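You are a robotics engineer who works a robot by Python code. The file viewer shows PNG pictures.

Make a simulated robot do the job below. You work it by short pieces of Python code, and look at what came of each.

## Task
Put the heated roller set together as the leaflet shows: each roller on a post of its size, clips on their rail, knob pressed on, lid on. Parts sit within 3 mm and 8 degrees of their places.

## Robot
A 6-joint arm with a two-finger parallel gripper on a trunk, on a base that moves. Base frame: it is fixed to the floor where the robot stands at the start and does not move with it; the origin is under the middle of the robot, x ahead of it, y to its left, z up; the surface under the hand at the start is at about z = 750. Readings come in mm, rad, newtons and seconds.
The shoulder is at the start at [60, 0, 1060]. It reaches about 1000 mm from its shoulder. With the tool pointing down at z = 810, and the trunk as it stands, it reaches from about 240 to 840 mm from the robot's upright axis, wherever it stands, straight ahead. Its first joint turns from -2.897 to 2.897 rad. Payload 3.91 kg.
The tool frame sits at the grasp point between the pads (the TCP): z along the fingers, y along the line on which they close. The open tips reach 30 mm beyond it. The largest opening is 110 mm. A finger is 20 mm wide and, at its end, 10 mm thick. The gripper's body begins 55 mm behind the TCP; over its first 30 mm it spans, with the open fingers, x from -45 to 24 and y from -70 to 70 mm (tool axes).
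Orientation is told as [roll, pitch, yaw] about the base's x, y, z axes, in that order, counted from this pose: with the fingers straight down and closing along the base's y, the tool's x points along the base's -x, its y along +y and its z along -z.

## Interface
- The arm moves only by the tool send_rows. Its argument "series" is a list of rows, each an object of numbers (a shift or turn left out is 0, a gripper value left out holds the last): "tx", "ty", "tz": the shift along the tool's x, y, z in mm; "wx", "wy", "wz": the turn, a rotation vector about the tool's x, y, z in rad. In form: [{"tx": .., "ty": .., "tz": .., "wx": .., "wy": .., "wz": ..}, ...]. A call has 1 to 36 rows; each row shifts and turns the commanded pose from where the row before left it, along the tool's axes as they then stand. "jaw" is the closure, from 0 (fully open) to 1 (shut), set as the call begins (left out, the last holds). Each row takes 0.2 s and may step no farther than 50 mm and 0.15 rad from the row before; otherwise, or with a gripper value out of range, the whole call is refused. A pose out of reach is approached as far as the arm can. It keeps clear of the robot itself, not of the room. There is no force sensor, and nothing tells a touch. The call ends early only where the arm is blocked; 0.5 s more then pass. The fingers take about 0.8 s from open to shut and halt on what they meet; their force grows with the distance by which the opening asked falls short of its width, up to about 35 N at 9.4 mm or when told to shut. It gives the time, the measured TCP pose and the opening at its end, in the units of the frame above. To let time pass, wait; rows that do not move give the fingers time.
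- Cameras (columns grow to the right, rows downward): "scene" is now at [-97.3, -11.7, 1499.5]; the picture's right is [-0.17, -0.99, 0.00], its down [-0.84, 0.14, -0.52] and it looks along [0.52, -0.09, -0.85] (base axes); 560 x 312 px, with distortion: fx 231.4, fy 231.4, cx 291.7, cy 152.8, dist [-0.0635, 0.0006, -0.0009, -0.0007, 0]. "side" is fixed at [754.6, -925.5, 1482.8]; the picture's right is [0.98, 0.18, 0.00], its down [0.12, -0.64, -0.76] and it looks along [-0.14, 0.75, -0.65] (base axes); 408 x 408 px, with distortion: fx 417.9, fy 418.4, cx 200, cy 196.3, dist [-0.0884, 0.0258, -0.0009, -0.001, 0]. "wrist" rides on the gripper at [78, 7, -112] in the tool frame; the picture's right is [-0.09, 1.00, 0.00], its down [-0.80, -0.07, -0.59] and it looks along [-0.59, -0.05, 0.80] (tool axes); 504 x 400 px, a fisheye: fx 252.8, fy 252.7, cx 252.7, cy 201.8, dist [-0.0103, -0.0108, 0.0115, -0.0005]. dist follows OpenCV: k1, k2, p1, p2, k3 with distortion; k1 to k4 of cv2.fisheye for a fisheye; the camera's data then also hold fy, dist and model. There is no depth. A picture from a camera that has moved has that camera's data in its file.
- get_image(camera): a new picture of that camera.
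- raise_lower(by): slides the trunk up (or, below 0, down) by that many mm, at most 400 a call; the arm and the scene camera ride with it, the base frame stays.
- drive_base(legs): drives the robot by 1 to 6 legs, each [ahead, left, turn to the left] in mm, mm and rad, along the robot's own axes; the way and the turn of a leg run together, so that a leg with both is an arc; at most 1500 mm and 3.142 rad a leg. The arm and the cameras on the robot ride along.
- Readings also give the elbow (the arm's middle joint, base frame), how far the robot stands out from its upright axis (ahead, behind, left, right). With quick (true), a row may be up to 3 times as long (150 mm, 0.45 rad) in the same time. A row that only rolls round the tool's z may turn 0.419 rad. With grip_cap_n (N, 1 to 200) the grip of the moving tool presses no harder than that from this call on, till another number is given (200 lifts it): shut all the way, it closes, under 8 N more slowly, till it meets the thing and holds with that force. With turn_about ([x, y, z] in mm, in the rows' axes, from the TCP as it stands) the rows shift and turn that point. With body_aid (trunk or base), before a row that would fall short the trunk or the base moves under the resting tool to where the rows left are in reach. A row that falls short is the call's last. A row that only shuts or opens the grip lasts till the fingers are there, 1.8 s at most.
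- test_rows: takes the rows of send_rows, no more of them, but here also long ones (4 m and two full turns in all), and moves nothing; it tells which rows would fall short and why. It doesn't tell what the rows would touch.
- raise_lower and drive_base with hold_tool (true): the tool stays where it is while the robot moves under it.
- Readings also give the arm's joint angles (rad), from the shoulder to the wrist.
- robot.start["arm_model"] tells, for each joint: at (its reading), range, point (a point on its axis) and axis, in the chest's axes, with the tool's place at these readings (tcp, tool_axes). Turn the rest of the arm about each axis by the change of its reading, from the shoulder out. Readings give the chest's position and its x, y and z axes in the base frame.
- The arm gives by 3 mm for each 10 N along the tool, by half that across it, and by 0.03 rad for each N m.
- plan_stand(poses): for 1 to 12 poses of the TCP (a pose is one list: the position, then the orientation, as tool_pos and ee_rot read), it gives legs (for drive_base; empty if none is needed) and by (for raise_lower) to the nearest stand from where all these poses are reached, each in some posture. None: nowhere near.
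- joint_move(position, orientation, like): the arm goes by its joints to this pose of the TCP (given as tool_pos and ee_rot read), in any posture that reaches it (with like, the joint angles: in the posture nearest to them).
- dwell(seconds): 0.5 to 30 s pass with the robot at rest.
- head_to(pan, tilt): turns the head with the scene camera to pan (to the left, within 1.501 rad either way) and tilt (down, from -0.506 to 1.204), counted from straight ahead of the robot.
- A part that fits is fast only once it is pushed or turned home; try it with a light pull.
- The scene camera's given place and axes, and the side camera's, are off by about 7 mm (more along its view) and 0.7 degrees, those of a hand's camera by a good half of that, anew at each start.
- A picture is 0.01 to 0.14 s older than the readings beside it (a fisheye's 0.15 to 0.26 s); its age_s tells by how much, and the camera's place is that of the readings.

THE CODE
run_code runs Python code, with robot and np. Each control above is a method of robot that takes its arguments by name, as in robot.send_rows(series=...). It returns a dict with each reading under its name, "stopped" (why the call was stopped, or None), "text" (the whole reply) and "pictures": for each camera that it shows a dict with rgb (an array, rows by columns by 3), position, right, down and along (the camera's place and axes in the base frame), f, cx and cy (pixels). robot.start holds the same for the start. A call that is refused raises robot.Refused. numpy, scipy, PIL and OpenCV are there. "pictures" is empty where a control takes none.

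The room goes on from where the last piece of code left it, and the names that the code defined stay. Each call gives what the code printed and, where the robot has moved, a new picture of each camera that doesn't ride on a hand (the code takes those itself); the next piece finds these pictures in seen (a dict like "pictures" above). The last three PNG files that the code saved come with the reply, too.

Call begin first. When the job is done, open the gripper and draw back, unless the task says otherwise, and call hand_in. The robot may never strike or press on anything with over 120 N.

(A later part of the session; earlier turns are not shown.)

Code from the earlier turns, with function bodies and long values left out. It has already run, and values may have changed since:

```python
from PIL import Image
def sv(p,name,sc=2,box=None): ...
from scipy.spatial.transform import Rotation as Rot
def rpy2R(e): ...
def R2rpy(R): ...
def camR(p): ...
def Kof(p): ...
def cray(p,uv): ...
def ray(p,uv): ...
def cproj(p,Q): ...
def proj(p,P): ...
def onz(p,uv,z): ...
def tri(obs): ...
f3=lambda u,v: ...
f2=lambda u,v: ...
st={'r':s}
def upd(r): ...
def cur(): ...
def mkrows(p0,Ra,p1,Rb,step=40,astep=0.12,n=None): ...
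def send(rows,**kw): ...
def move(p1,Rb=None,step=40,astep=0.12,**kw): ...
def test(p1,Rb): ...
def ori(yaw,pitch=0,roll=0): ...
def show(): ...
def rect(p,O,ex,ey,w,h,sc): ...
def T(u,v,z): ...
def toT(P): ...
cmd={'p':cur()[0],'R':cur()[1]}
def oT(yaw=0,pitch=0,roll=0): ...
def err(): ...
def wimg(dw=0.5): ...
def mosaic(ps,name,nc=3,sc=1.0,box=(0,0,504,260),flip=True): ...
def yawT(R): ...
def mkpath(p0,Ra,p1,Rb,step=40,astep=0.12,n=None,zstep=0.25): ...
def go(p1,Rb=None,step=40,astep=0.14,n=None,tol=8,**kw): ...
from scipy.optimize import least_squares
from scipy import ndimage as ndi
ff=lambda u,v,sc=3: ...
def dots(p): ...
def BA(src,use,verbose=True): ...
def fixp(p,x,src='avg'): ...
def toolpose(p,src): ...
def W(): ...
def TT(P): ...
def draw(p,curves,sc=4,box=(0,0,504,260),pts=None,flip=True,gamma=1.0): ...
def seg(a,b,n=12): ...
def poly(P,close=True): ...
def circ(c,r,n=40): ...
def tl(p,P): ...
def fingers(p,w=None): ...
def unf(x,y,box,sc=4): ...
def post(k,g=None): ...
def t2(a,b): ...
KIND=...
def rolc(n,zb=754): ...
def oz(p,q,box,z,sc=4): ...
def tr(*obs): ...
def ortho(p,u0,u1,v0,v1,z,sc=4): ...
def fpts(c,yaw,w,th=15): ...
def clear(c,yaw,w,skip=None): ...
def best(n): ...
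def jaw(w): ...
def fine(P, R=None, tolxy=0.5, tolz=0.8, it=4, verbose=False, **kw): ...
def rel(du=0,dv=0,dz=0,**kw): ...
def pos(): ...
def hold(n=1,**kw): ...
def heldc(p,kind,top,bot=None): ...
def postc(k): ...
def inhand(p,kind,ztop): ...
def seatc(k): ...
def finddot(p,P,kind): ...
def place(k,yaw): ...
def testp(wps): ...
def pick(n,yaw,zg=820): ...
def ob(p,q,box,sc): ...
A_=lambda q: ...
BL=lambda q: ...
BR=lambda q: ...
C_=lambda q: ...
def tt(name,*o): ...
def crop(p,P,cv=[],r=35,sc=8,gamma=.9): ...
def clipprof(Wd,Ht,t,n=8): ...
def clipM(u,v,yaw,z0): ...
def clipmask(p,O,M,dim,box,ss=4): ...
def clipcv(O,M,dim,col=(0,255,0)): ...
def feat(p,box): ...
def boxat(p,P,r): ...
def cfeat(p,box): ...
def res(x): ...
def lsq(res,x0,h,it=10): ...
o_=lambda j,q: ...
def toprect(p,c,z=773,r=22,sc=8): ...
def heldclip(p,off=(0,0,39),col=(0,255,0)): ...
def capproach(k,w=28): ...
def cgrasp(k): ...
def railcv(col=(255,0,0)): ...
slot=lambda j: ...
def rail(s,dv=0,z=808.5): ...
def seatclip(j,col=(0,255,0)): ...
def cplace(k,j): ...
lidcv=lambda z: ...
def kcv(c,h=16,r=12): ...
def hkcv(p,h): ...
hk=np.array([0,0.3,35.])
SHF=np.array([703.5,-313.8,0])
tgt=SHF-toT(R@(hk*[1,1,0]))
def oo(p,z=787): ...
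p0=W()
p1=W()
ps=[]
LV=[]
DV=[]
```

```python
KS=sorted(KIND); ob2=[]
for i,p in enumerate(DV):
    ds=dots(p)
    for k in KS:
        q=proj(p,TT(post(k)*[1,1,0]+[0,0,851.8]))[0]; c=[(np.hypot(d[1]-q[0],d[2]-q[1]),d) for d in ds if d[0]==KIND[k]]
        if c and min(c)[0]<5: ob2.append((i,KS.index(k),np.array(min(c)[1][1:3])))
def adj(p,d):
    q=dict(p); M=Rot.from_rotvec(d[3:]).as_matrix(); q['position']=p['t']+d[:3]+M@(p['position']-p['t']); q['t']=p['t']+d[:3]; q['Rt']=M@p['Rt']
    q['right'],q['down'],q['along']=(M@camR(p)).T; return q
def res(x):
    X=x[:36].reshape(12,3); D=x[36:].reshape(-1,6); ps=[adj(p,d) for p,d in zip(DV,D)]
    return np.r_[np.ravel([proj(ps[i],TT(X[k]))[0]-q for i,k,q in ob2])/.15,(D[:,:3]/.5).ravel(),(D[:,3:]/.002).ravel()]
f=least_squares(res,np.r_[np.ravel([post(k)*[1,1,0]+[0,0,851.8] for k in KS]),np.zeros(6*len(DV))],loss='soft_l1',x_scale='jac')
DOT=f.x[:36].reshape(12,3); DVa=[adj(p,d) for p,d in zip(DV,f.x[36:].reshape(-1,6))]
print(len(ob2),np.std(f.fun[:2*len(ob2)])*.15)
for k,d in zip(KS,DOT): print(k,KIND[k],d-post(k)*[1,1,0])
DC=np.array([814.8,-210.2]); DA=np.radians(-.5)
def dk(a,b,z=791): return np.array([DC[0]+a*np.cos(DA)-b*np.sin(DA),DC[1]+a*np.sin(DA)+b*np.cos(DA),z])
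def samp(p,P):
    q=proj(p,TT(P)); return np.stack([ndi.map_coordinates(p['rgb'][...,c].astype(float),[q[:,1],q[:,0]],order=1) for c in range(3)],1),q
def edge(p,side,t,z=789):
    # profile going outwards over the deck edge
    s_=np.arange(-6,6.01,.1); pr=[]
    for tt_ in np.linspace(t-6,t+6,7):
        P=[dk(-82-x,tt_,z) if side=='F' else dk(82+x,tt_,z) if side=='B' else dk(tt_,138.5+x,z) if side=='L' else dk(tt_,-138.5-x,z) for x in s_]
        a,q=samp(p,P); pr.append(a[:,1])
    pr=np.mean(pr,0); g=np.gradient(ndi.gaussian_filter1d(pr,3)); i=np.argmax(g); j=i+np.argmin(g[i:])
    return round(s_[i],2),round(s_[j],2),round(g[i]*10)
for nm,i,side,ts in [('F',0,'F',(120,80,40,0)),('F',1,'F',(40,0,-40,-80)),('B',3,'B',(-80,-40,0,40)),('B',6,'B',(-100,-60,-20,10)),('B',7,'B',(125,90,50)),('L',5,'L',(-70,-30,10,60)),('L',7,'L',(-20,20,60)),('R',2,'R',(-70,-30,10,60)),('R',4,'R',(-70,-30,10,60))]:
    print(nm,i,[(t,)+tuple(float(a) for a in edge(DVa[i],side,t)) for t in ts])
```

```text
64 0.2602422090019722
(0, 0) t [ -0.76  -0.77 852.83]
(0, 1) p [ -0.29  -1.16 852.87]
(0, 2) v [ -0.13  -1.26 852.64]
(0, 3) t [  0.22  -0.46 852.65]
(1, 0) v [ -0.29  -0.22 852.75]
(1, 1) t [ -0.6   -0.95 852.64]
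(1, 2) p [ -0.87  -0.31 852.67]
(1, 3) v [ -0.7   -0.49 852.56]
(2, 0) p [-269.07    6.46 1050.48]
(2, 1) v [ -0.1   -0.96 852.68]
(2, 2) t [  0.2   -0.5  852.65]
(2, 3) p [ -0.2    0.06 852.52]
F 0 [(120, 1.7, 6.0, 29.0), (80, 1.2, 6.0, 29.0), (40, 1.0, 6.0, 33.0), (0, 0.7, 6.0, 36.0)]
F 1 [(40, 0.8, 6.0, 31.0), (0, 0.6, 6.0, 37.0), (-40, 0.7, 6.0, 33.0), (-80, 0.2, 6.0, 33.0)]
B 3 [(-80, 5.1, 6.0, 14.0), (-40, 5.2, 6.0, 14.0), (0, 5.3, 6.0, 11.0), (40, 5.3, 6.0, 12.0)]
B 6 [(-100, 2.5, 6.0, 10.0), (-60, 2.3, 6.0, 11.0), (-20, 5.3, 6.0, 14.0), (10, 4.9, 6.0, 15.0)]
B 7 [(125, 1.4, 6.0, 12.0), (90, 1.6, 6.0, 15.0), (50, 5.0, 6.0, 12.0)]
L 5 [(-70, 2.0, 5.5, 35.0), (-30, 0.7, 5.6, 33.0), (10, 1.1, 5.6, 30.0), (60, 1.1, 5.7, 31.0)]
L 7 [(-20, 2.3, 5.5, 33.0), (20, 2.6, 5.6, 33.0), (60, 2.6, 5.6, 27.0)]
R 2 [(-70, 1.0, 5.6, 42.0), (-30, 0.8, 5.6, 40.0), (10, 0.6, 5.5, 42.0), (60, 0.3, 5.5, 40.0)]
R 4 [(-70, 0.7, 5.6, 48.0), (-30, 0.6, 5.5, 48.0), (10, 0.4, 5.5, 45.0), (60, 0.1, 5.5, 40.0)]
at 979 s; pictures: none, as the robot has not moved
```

```python
k=(2,0); o=[]
for i in (0,1,5,7):
    d=finddot(DVa[i],post(k)*[1,1,0]+[0,0,852.6],'p')
    if d is not None: o.append((DVa[i],d))
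X,r=tri(o); print(toT(X)-post(k)*[1,1,0],r); DOT[KS.index(k)]=toT(X)
def cornerim(p,a,b,z=790,r=16,sc=12):
    ex=TT(dk(0,-1)-dk(0,0))[0]; ey=TT(dk(-1,0)-dk(0,0))[0]
    im=rect(p,TT(dk(a+r,b+r,z))[0],ex,ey,2*r,2*r,sc); im=(255*(im/255.)**.7).astype(np.uint8)
    im[r*sc,::6]=(0,255,0); im[::6,r*sc]=(0,255,0); return im
rows=[[(0,-82,138.5),(5,-82,138.5),(1,-82,-138.5),(4,-82,-138.5)],[(7,82,138.5),(5,82,138.5),(2,82,-138.5),(6,82,-138.5)],[(3,82,-30),(6,82,-30),(7,82,90),(0,-82,60)]]
Image.fromarray(np.vstack([np.hstack([cornerim(DVa[i],a,b) for i,a,b in r_]) for r_ in rows])).save('a.png')
```

```text
[ -0.52  -0.14 852.79] [array([0.1, 0. ]), array([-0.1, -0.1]), array([0.2, 0. ]), array([-0.2, -0. ])]
at 979 s; pictures: a.png
```

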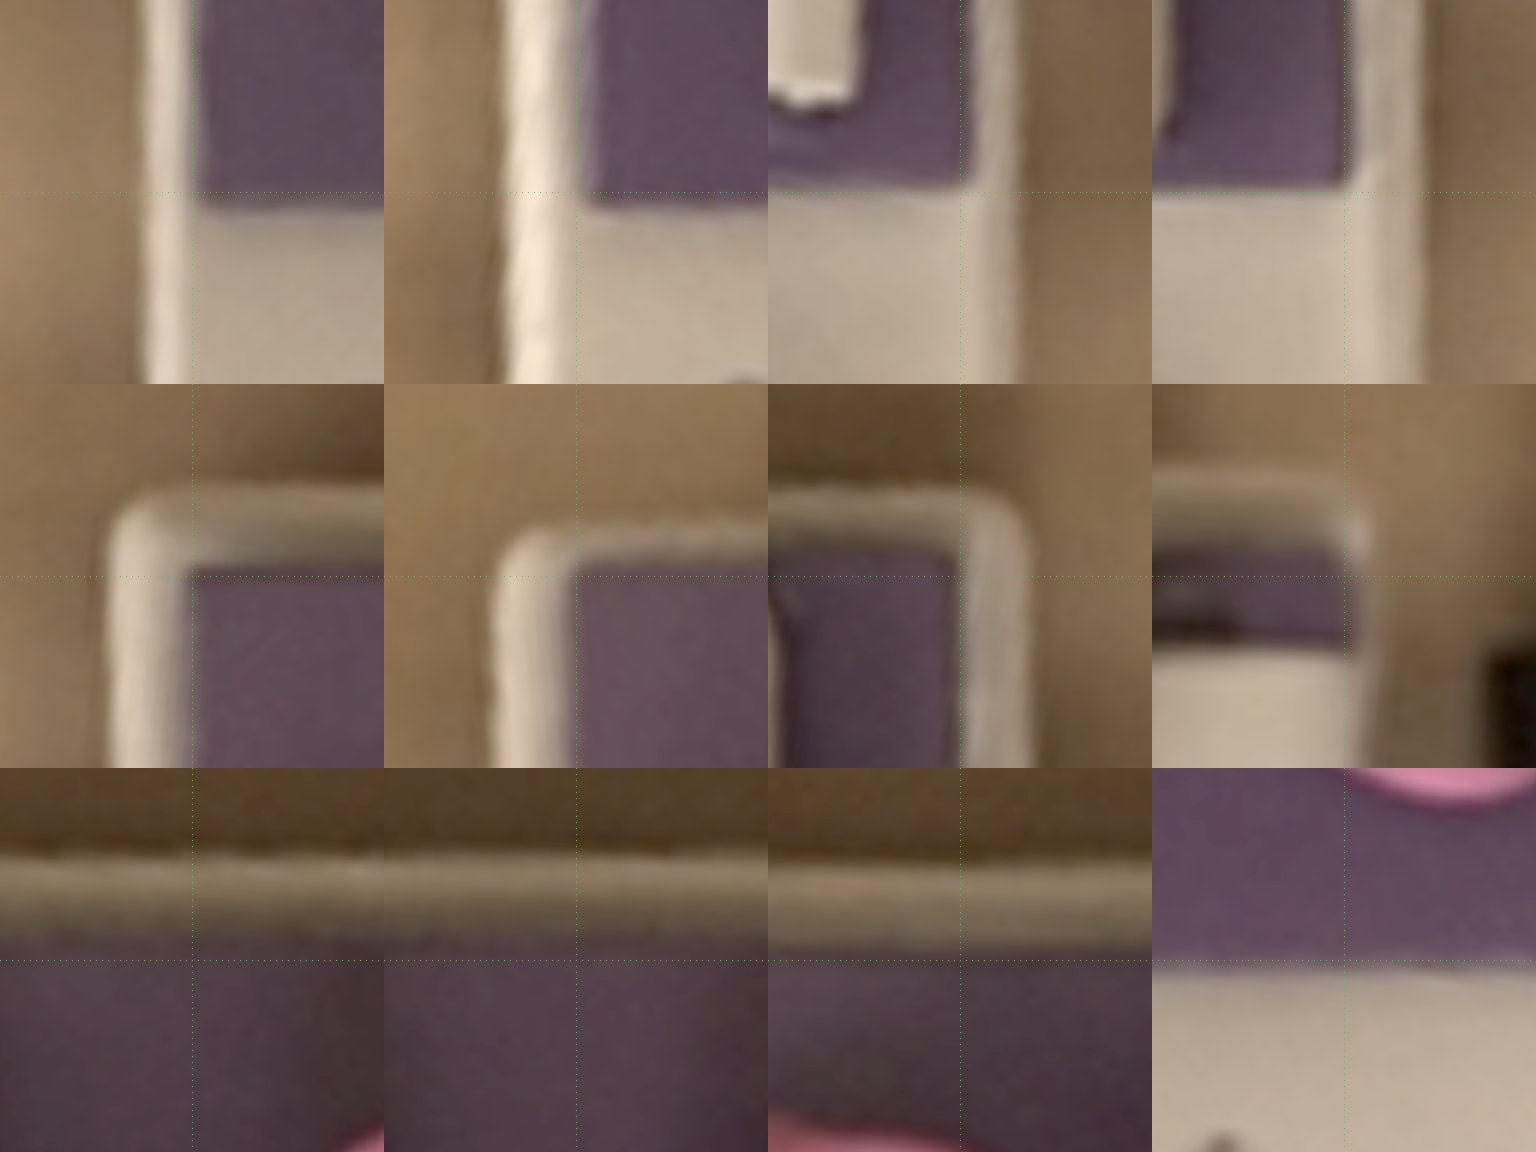

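```python
DC=np.array([815.4,-210.5]); DA=np.radians(-.2)
LC=np.array([496.4,-537.7]); LA=np.radians(-1.6)
def lk(a,b,z): return np.array([LC[0]+a*np.cos(LA)-b*np.sin(LA),LC[1]+a*np.sin(LA)+b*np.cos(LA),z])
def rc(f,a,b,z): return TT(poly([f(a,b,z),f(-a,b,z),f(-a,-b,z),f(a,-b,z)]))
cv=[rc(lk,40,7.5,850),(rc(lk,40,7.5,828),(255,255,0)),(rc(lk,142,86.5,828),(255,0,0)),(rc(lk,142,86.5,754),(0,255,255))]
Image.fromarray(draw(LV[5],cv,4,(50,0,450,240))).save('a.png')
Image.fromarray(draw(LV[6],cv,4,(50,0,450,240))).save('b.png')
Image.fromarray(np.hstack([draw(LV[4],cv,3,(110,10,400,250)),draw(LV[3],cv,3,(110,0,400,240))])).save('c.png')
```

```text
at 979 s; pictures: a.png, b.png, c.png
```

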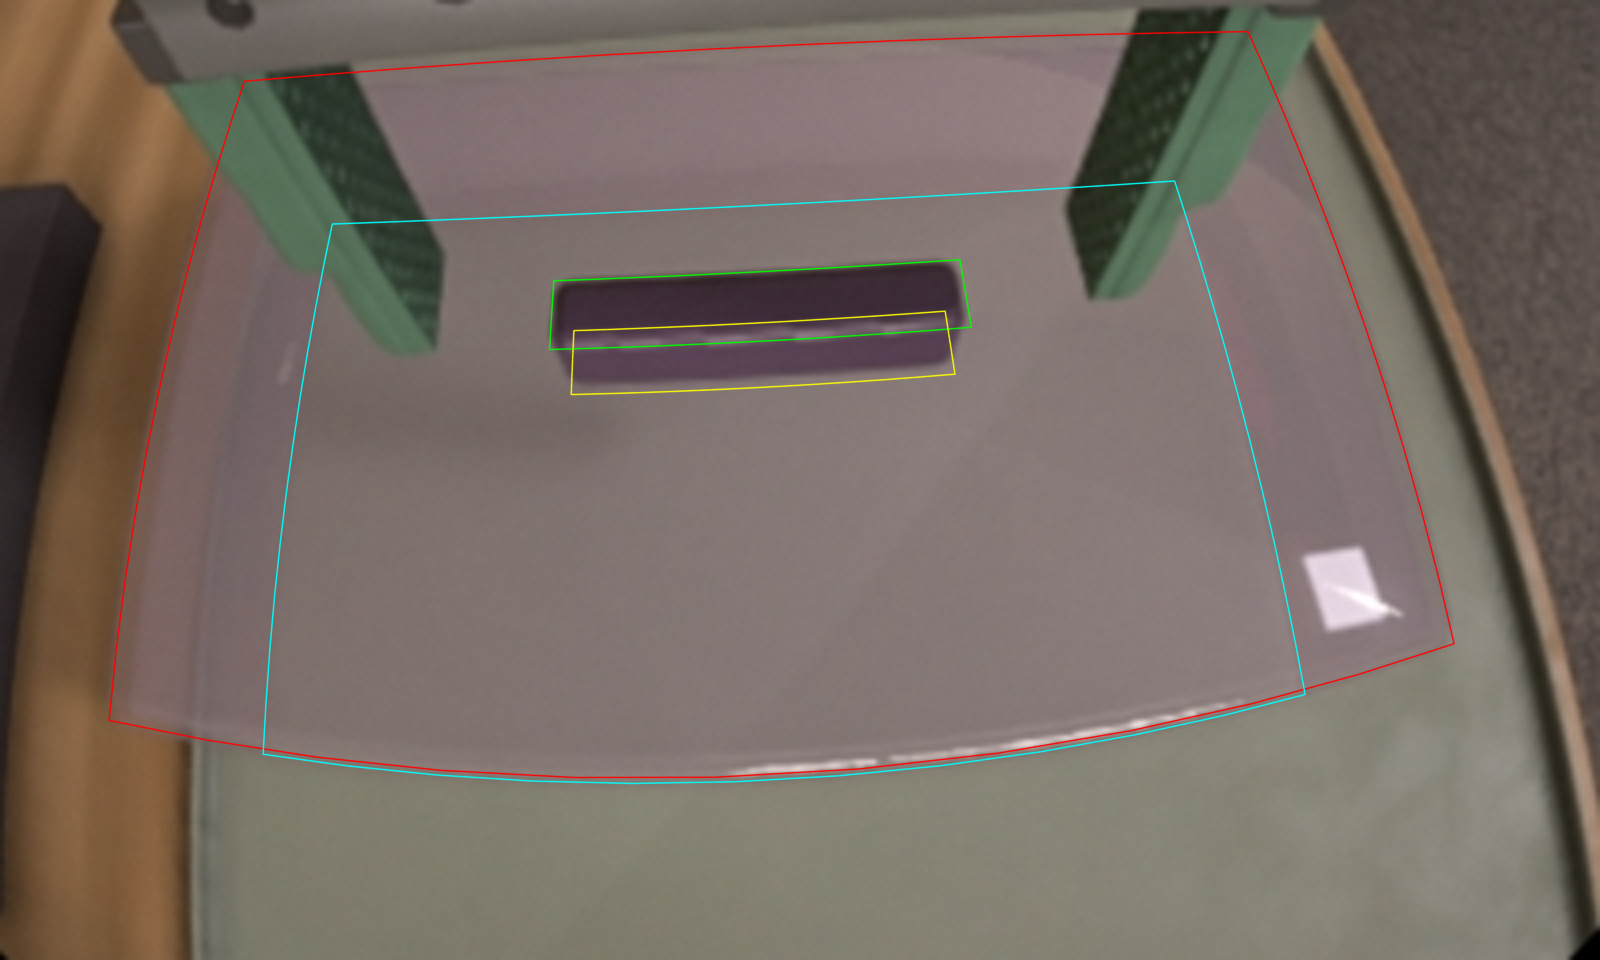

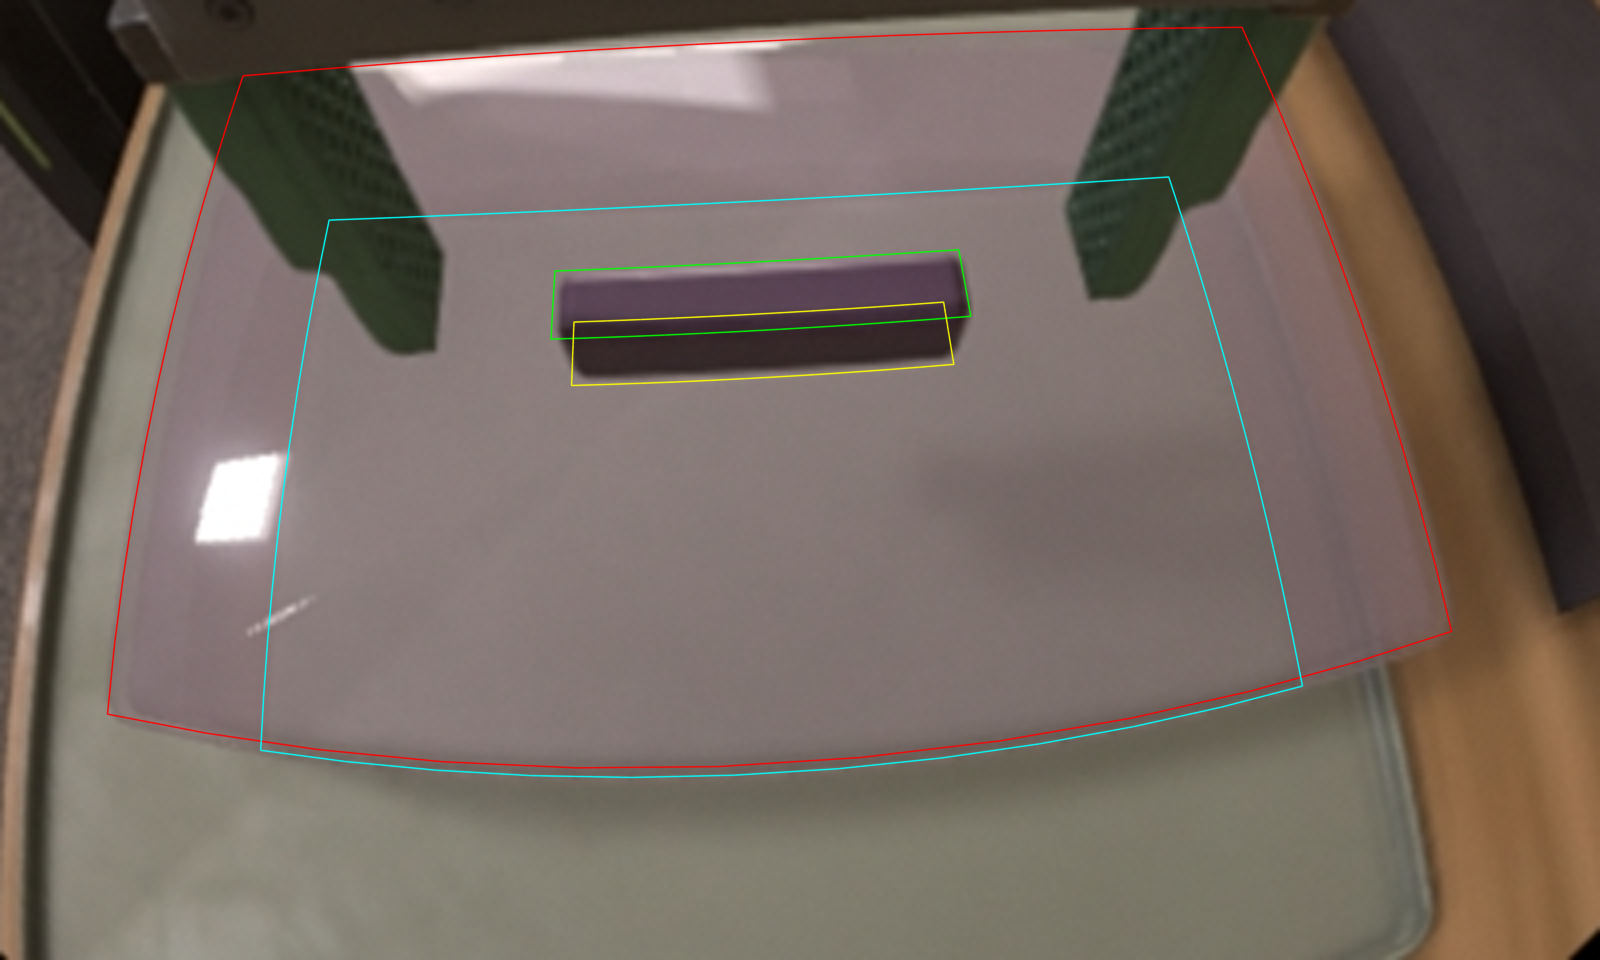

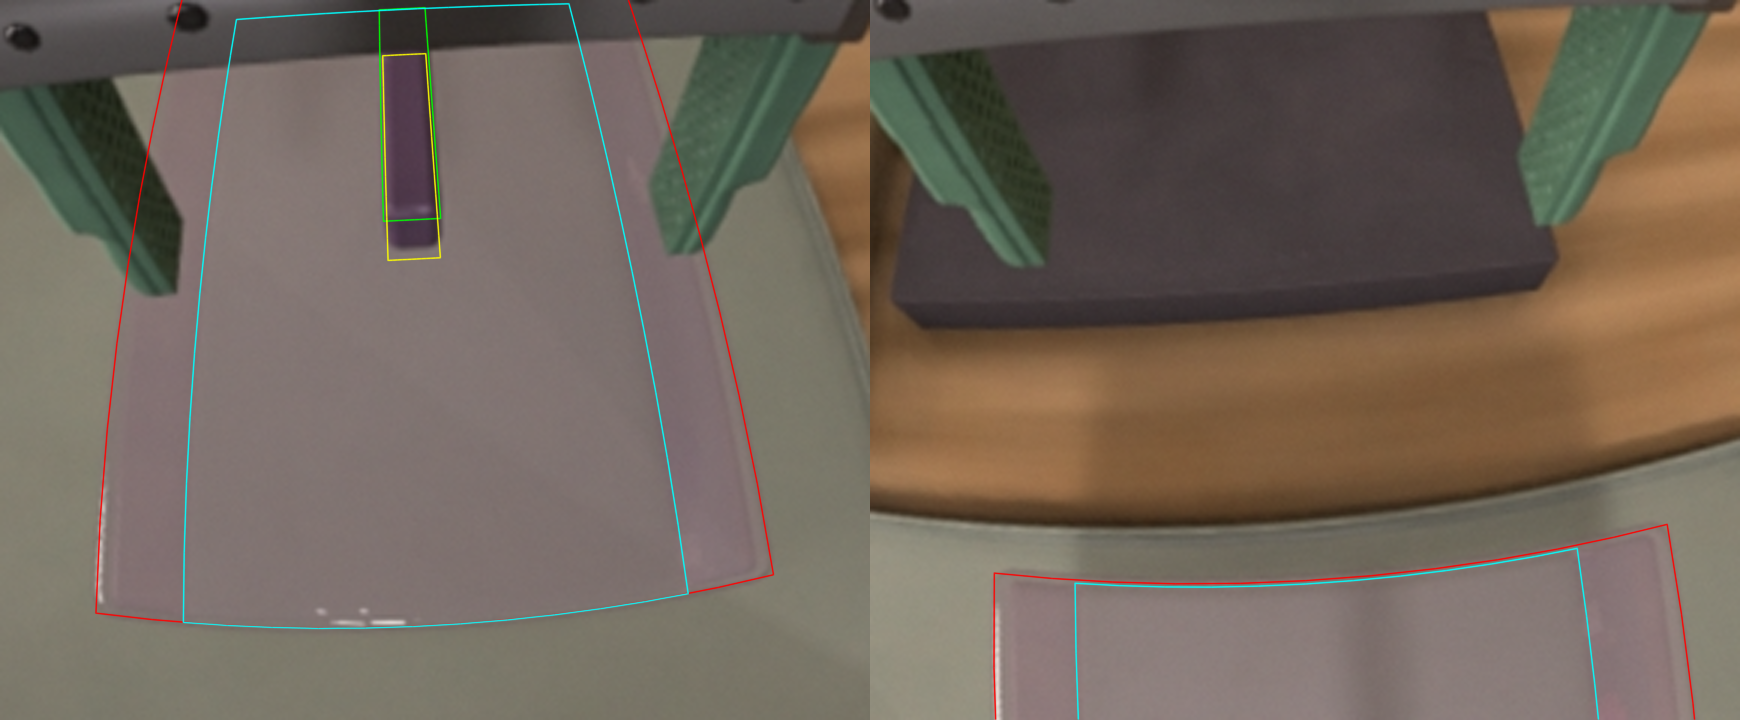

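```python
go(T(600,-450,935),oT(-1.6),jaw=jaw(34)); go(T(LC[0],LC[1],935))
fine([LC[0],LC[1],890],tolxy=1,tolz=2,it=2,step=12)
e=fine([LC[0],LC[1],864],tolxy=.6,tolz=1,it=4,step=6); p1=W(); print(e,toT(p1['t'])-[*LC,754],yawT(p1['Rt']),err()[1])
hold(1,jaw=1.0,grip_cap_n=200); hold(4); p2=W(); print(toT(p2['t'])-[*LC,754],st['r']['opening'],yawT(p2['Rt']),err()[1]); zl=toT(p2['t'])[2]-754
rel(dz=20,step=4); p3=W(); print(err(),st['r']['opening'])
def hl(p,hx=0,hy=0.3,ang=0,zl=None):
    zl=globals()['zl'] if zl is None else zl; a=np.radians(ang); M=np.array([[np.cos(a),-np.sin(a)],[np.sin(a),np.cos(a)]])
    def r_(a,b,z): return tl(p,poly([np.r_[M@[sa*a,sb*b]+[hx,hy],zl-(z-754)] for sa,sb in ((1,1),(-1,1),(-1,-1),(1,-1))]))
    return [r_(39,7,850),(r_(39,7,830),(255,255,0)),(r_(142,86.5,828),(255,0,0)),(r_(139.5,84,754),(0,255,255))]
Image.fromarray(np.hstack([draw(p,hl(p),6,(210,60,295,220),gamma=.8) for p in (p1,p2,p3)])).save('a.png')
Image.fromarray(draw(p3,hl(p3),4,(70,0,440,240))).save('b.png')
```

```text
[-0.43 -0.84  1.2 ] [ -0.09  -0.79 111.5 ] -1.522978175623848 [0.23 0.11 0.05]
[ -0.2   -0.87 111.06] 15.7 -1.5970617817000345 [ 0.06  0.17 -0.  ]
(array([-1.57, -0.05,  2.99]), array([0.35, 0.22, 0.17])) 15.7
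at 995 s; pictures: scene, side, a.png, b.png
```

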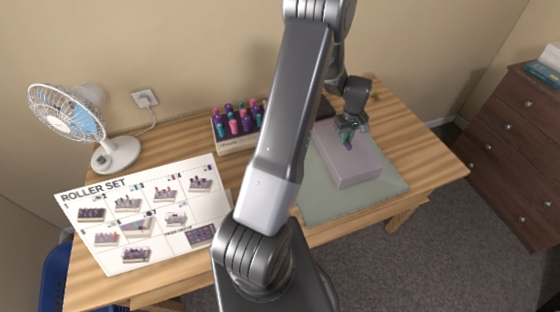

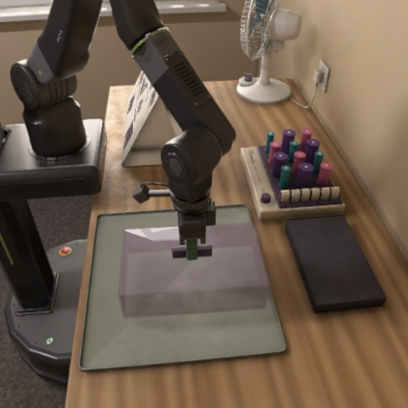

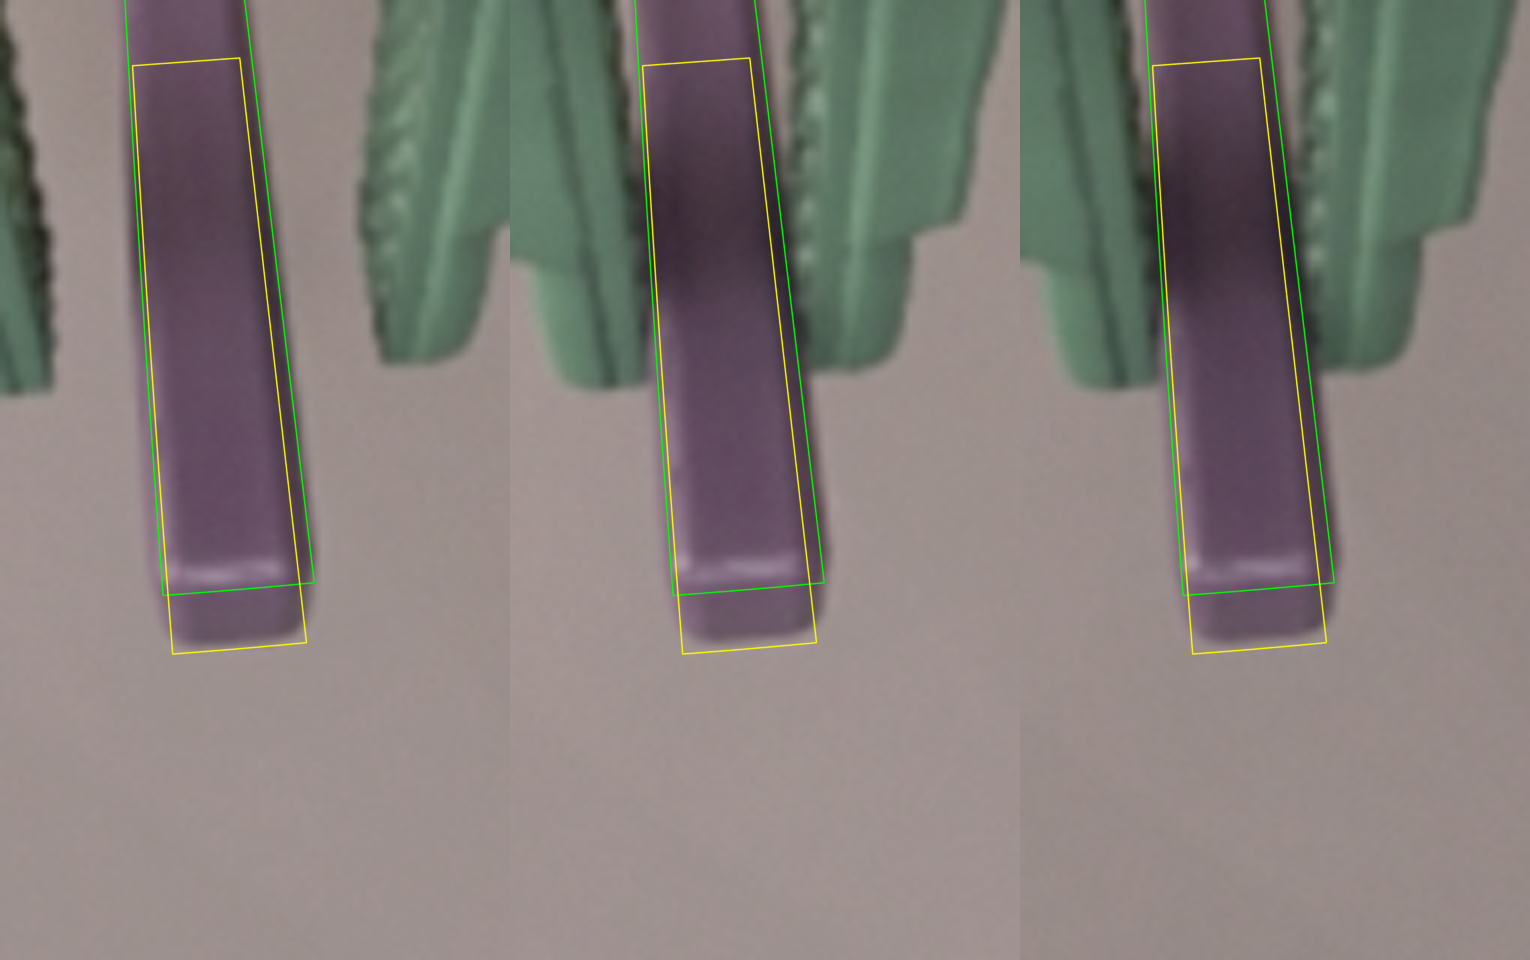

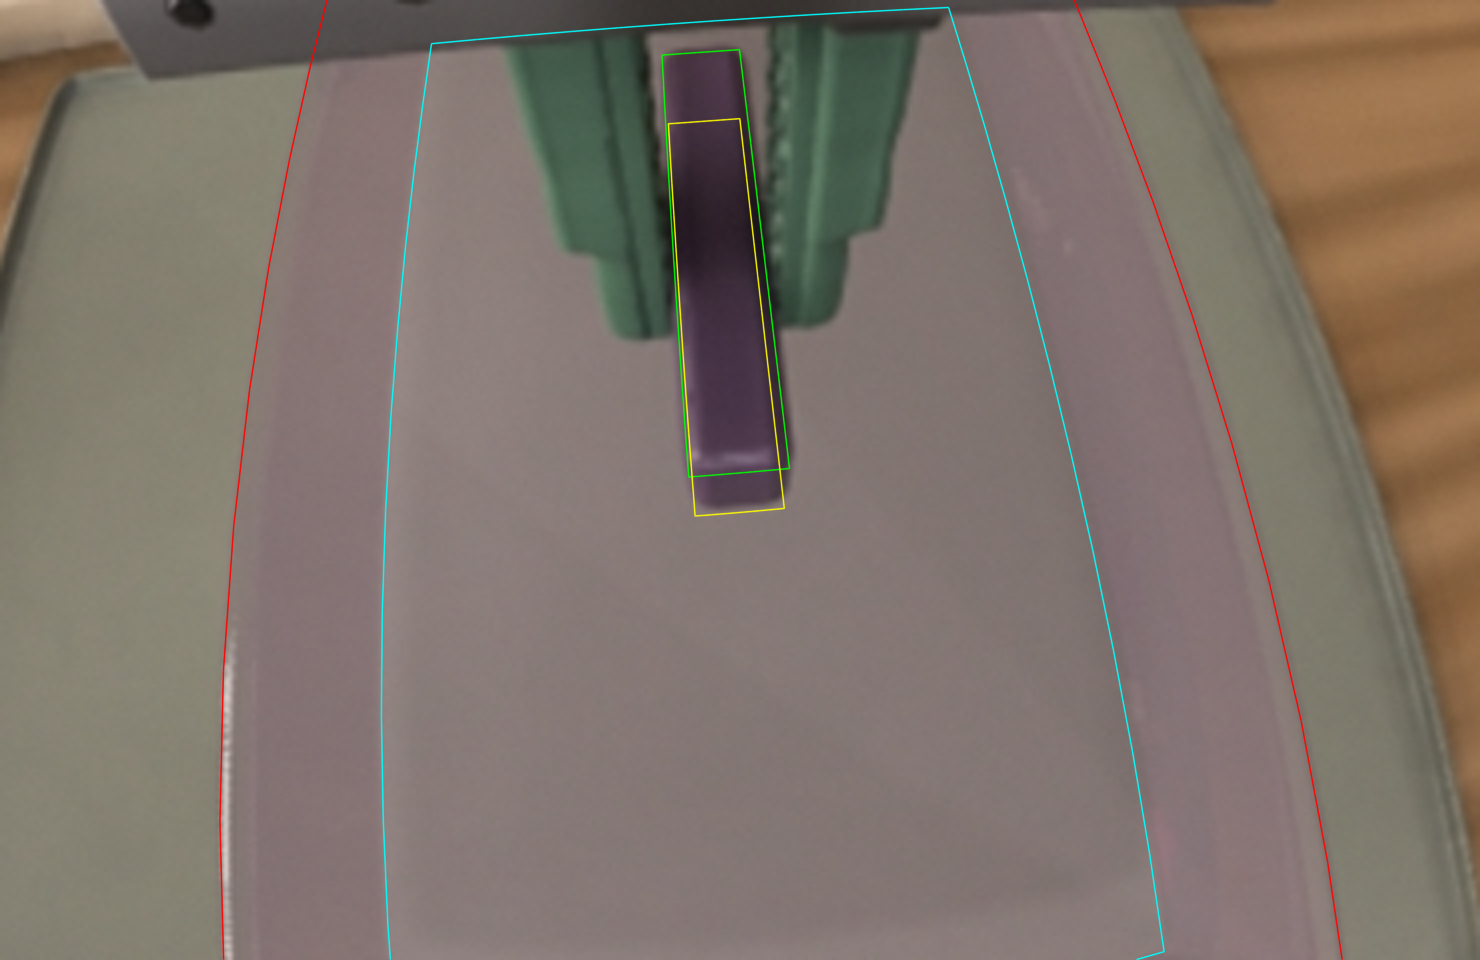

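```python
go(T(LC[0],LC[1],985),step=12); p4=W()
def tprof(p,x,y0,z,sg,ch):
    s_=np.arange(-6,6.01,.05); pr=[]
    for xx in np.linspace(x-6,x+6,13):
        q=proj(p,tl(p,np.c_[np.full(len(s_),xx),sg*(y0+s_),np.full(len(s_),z)])); a=p['rgb'].astype(float)@np.array(ch)
        pr.append(ndi.map_coordinates(a,[q[:,1],q[:,0]],order=1))
    g=np.gradient(ndi.gaussian_filter1d(np.mean(pr,0),6)); i=np.argmax(np.abs(g[20:-20]))+20
    return y0+s_[i]
for p in (p3,p4):
    xs=np.array([-20,0,20,40,60,80]); L=np.array([tprof(p,x,86,zl-74,1,[.5,-1,.5]) for x in xs]); Rr=np.array([tprof(p,x,86,zl-74,-1,[.5,-1,.5]) for x in xs]); print(L,Rr,np.polyfit(xs,(L-Rr)/2,1)*[57.3,1])
    xs=np.array([-30,22,29]); L=np.array([tprof(p,x,7.5,zl-94,1,[.3,.6,.1]) for x in xs]); Rr=np.array([tprof(p,x,7.5,zl-94,-1,[.3,.6,.1]) for x in xs]); print(' handle',L,Rr,(L-Rr)/2)
o=rect(p4,tl(p4,[-50,100,zl-74])[0],-p4['Rt'][:,1],p4['Rt'][:,0],200,160,6); o[::8,81]=o[::8,1119]=o[::8,600]=(0,255,0)
Image.fromarray(o).save('a.png')
go(T(620,-430,985),oT(30),step=20,astep=.07); go(T(DC[0],DC[1],985),oT(89.8),step=20,astep=.07); show()
```

```text
[86.95 87.   87.05 86.9  87.15 87.  ] [87.3  87.25 87.25 87.1  86.85 86.8 ] [ 0.18 -0.14]
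 handle [9.1  8.05 5.55] [7.6 7.7 7.7] [ 0.75  0.17 -1.07]
[87.25 87.25 87.   87.15 87.   86.9 ] [87.5  87.4  86.85 87.25 87.25 87.05] [-0.   -0.06]
 handle [9.05 5.75 5.7 ] [7.65 7.7  7.7 ] [ 0.7  -0.97 -1.  ]
t 1004.2 pos [840.0, 29.6, 986.7] rpy [  0.29   0.11 106.51] open 15.7 q [0.026, 0.925, 0.0, 0.983, -0.005, 1.236, -1.59]
at 1004 s; pictures: scene, side, a.png
```

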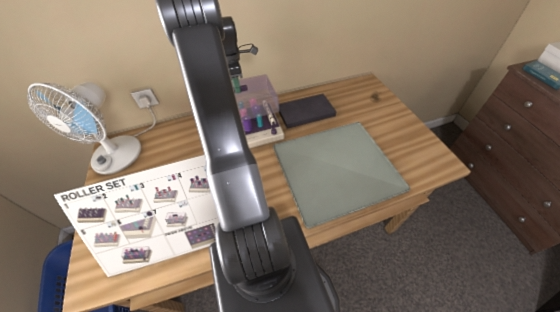

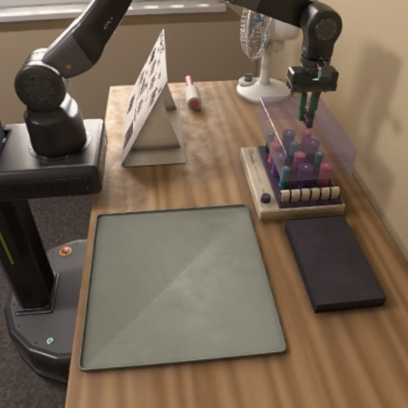

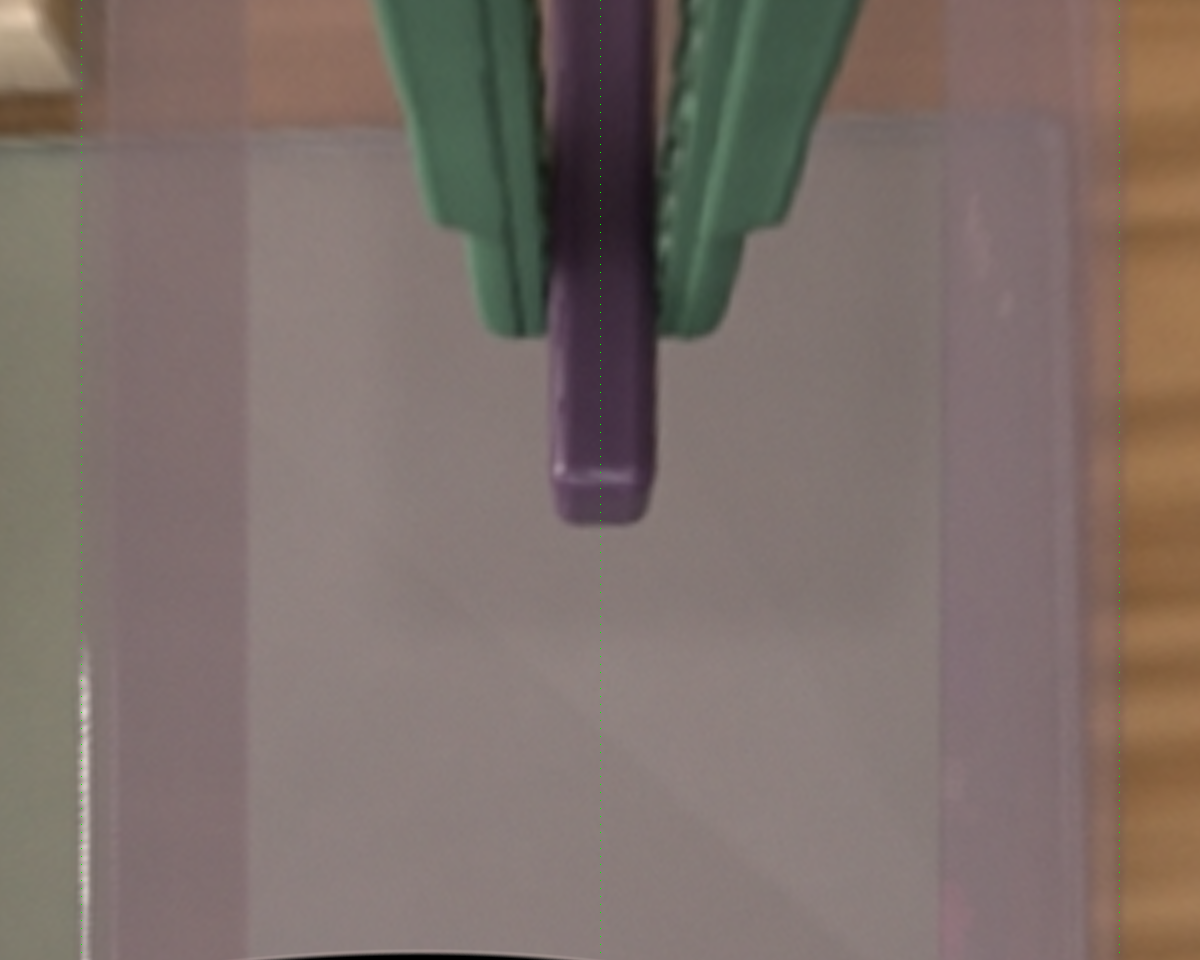

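```python
HL=np.array([-0.3,-0.1,zl])
def ldot(p,k):
    P=DOT[KS.index(k)]; q=proj(p,TT(P))[0]; a=p['rgb'].astype(float)[...,0 if KIND[k]=='t' else 1]
    loc=(TT(P)[0]-p['position'])@p['Rt']; s_=253/np.linalg.norm(loc); cx,cy=q; Rr=int(9*s_)+1
    if cy>222 or cy<Rr+3: return None
    if 203<cx<312 and cy>135: return None
    if 222<cx<276 and cy>92: return None
    for it,rad in enumerate((7,6,6,6)):
        x0,y0=int(round(cx)),int(round(cy)); yy,xx=np.mgrid[y0-Rr:y0+Rr+1,x0-Rr:x0+Rr+1]; w=a[y0-Rr:y0+Rr+1,x0-Rr:x0+Rr+1]; d=np.hypot(xx-cx,yy-cy)/s_
        if w.shape!=d.shape: return None
        bg=np.median(w[(d>6)&(d<8)]); pk=np.percentile(w[d<5],90)
        if pk-bg<10: return None
        w=np.clip((w-bg)/(pk-bg)-.3,0,.5)*(d<rad); cx,cy=(w*xx).sum()/w.sum(),(w*yy).sum()/w.sum()
    return np.array([cx,cy])
def locate(p):
    o=[(k,ldot(p,k)) for k in KS]; o=[(k,q) for k,q in o if q is not None]
    def res(d): 
        q=adj(p,d); return np.r_[np.ravel([proj(q,TT(DOT[KS.index(k)]))[0]-u for k,u in o])/.25,d[:3]/.6,d[3:]/.002]
    f=least_squares(res,np.zeros(6),loss='soft_l1',x_scale=[1,1,1,.005,.005,.005]); q=adj(p,f.x)
    rim=toT(tl(q,HL)[0])-[*DC,0]; tilt=np.degrees(toT(q['Rt'][:,2]))[:2]
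    print('n',len(o),'rms %.2f'%(np.std(f.fun[:-6])*.25),'rim',rim,'yaw %.2f'%(yawT(q['Rt'])-90-np.degrees(DA)),'tilt',tilt,'| read',toT(tl(p,HL)[0])-[*DC,0],'zerr %.1f'%err()[0][2])
    q['rim']=rim; q['dy']=yawT(q['Rt'])-90-np.degrees(DA); q['o']=o; return q
fine([DC[0],DC[1],862+zl],tolxy=1,tolz=2,it=3,step=8); q=locate(W())
Image.fromarray(draw(q,[rc(dk,83,138.5,791)]+[(TT(DOT[KS.index(k)]),(255,0,0)) for k,_ in q['o']],4,(70,0,440,240),gamma=1.2)).save('a.png')
```

```text
n 5 rms 0.06 rim [ -0.25   0.   863.11] yaw -0.05 tilt [-0.17  0.01] | read [  0.21  -0.43 863.3 ] zerr 1.6
at 1008 s; pictures: scene, side, a.png
```

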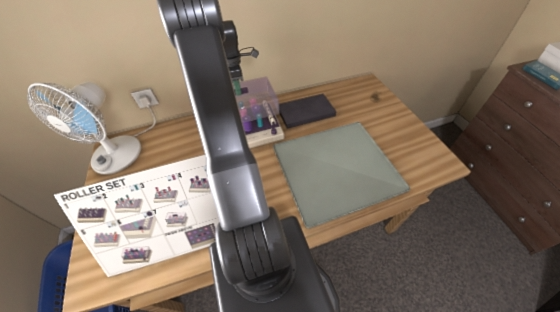

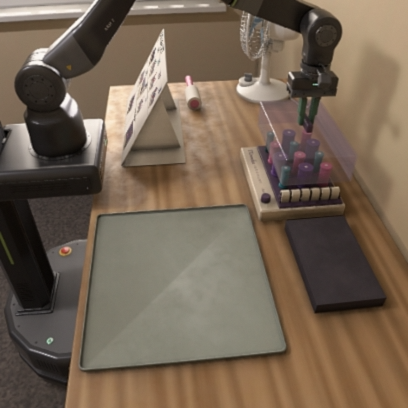

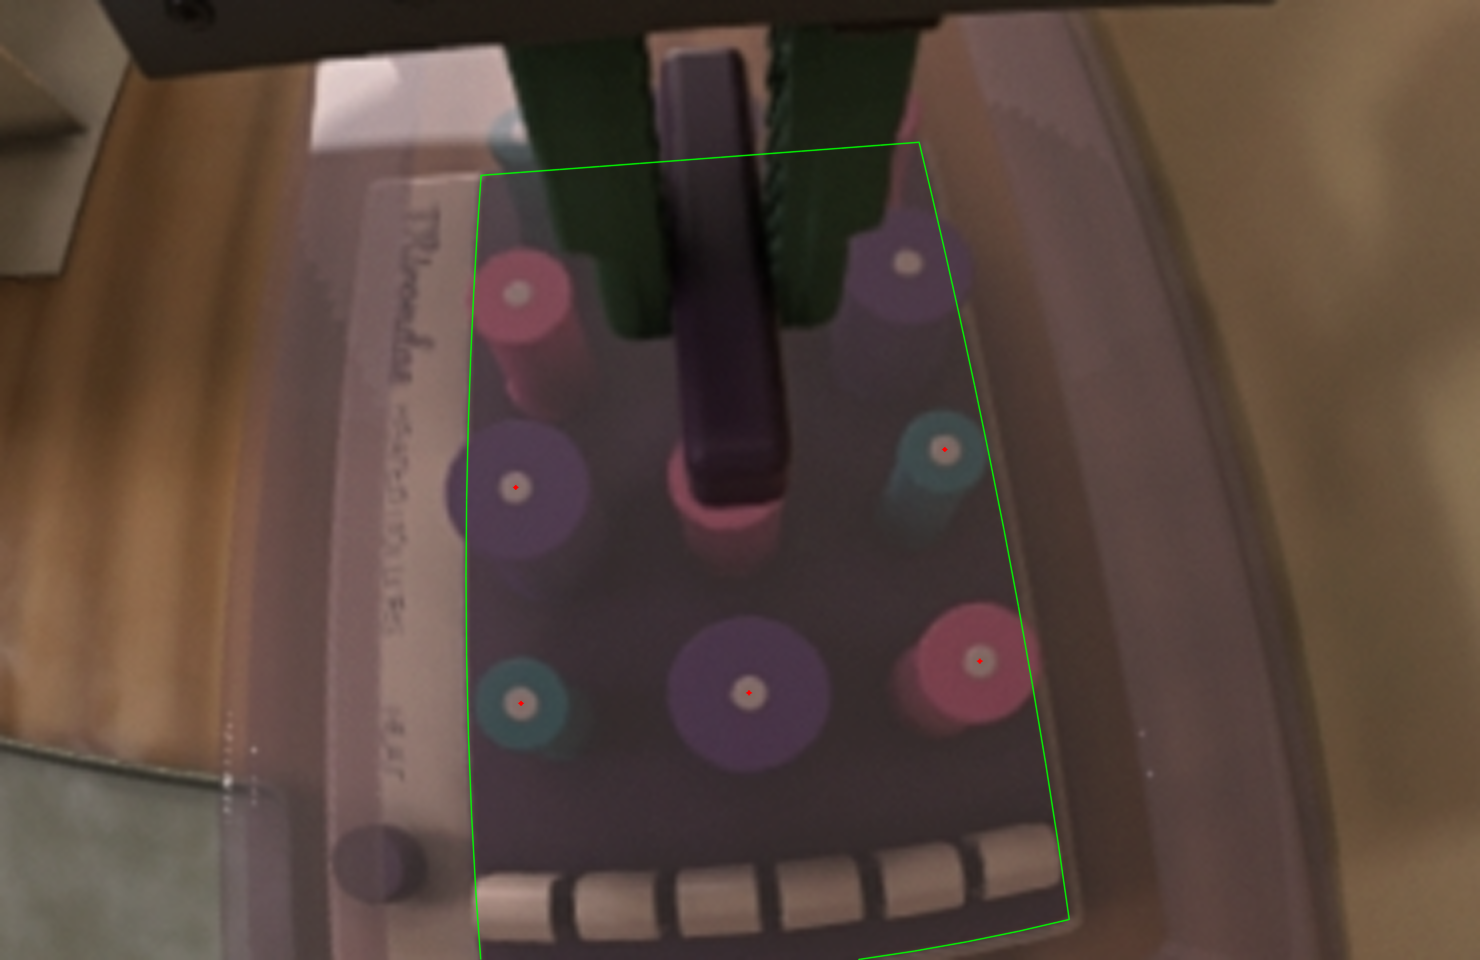

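```python
for dz in (-25,-22,-19):
    rel(dz=dz,step=4); q=locate(W())
    if err()[0][2]>4.5: break
Image.fromarray(draw(q,[rc(dk,83,138.5,791)]+[(TT(DOT[KS.index(k)]),(255,0,0)) for k,_ in q['o']],4,(70,0,440,240),gamma=1.0)).save('a.png')
```

```text
n 6 rms 0.06 rim [ -0.57  -1.48 837.58] yaw -0.05 tilt [-0.11 -0.02] | read [ -1.06  -1.69 838.25] zerr 1.5
n 6 rms 0.07 rim [ -0.81  -1.15 815.07] yaw -0.01 tilt [-0.11  0.01] | read [ -1.36  -1.19 814.85] zerr -0.4
n 6 rms 0.27 rim [ -0.83  -0.41 796.53] yaw -0.00 tilt [-0.12 -0.02] | read [ -0.21  -1.18 796.44] zerr 0.3
at 1014 s; pictures: scene, side, a.png
```

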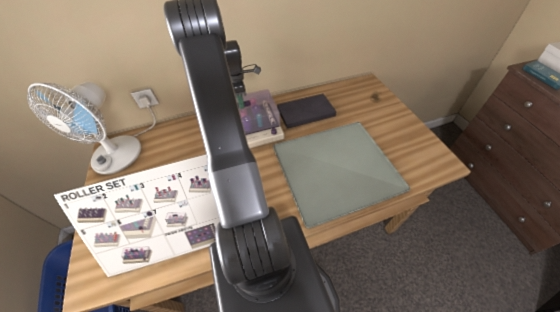

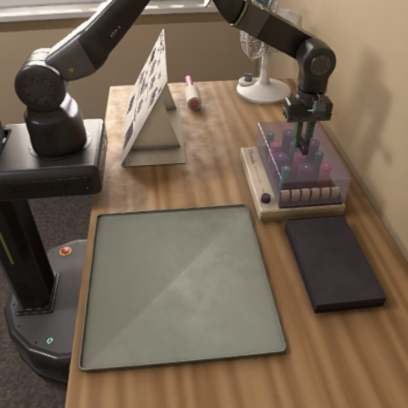

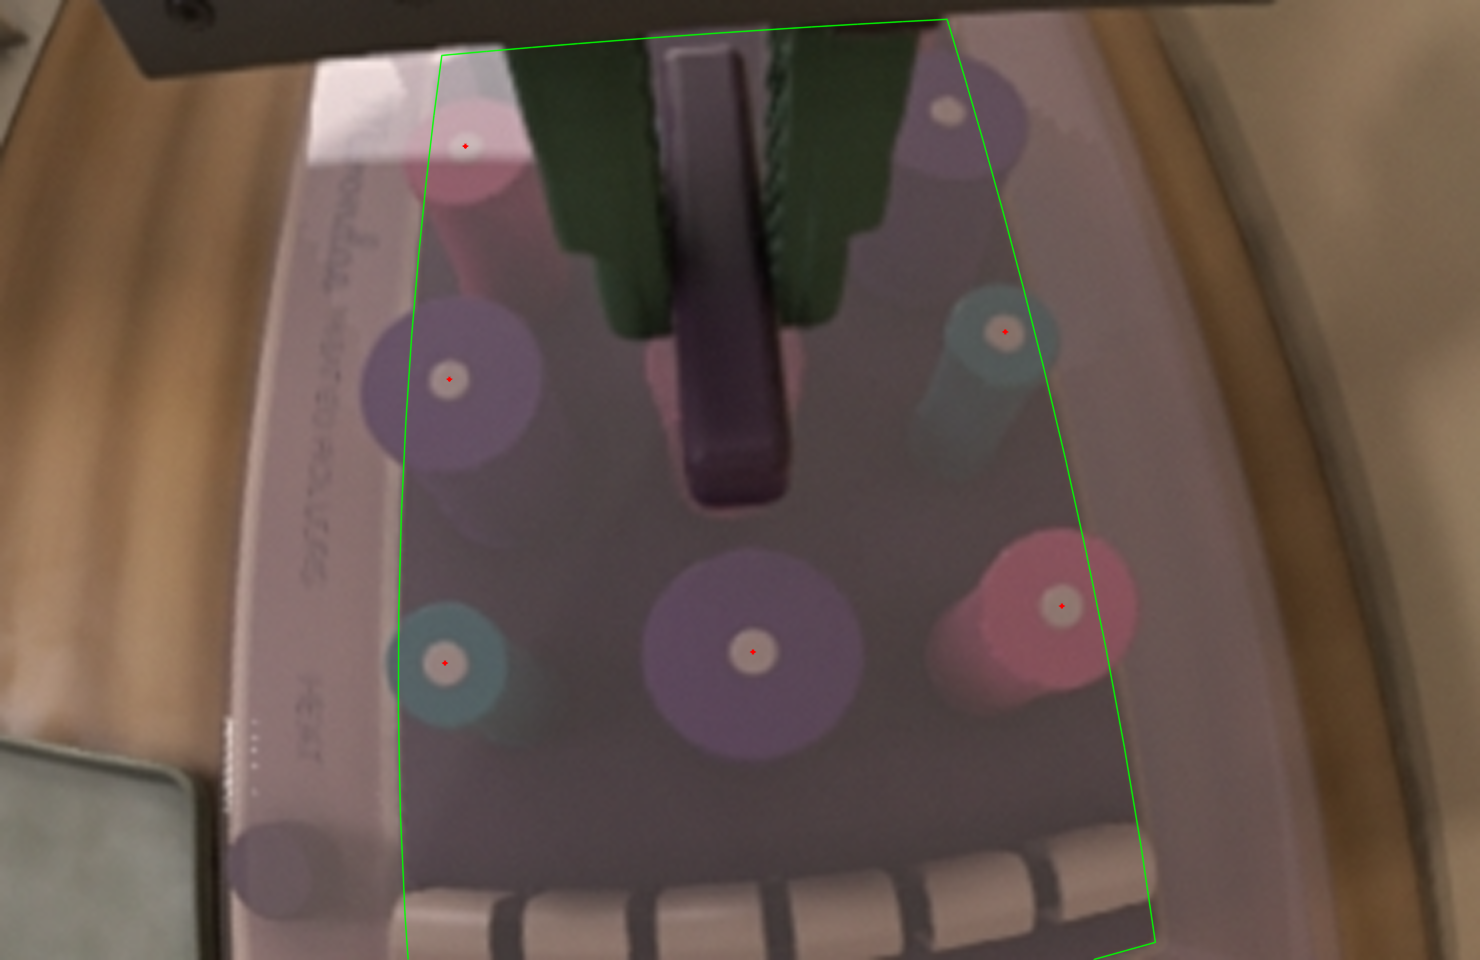

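```python
rel(0.8,0.8,-2); q=locate(W()); ps=[q]
for dz in (-3,-3,-2,-2):
    rel(dz=dz,step=1); q=locate(W()); ps.append(q)
    if err()[0][2]>3.3: break
Image.fromarray(draw(q,hl(q,*HL[:2])[:2]+[(TT(DOT[KS.index(k)]),(255,0,0)) for k,_ in q['o']],4,(70,0,440,240),gamma=1.0)).save('a.png')
```

```text
n 6 rms 0.11 rim [  0.55   0.35 793.83] yaw -0.01 tilt [-0.11 -0.04] | read [  0.5   -0.21 793.67] zerr -0.3
n 6 rms 0.06 rim [  0.55   0.33 791.93] yaw -0.05 tilt [-0.12 -0.03] | read [  0.41  -0.17 791.98] zerr 0.7
n 6 rms 0.07 rim [  0.48   0.49 788.94] yaw 0.01 tilt [-0.15 -0.07] | read [  1.19   0.23 789.06] zerr 1.4
n 7 rms 0.08 rim [  0.56   0.54 787.22] yaw 0.02 tilt [-0.14 -0.09] | read [ -0.32   0.27 787.29] zerr 1.5
n 7 rms 0.07 rim [  0.71   0.57 786.14] yaw 0.00 tilt [-0.05 -0.13] | read [  0.03  -0.2  785.33] zerr 1.2
at 1021 s; pictures: scene, side, a.png
```

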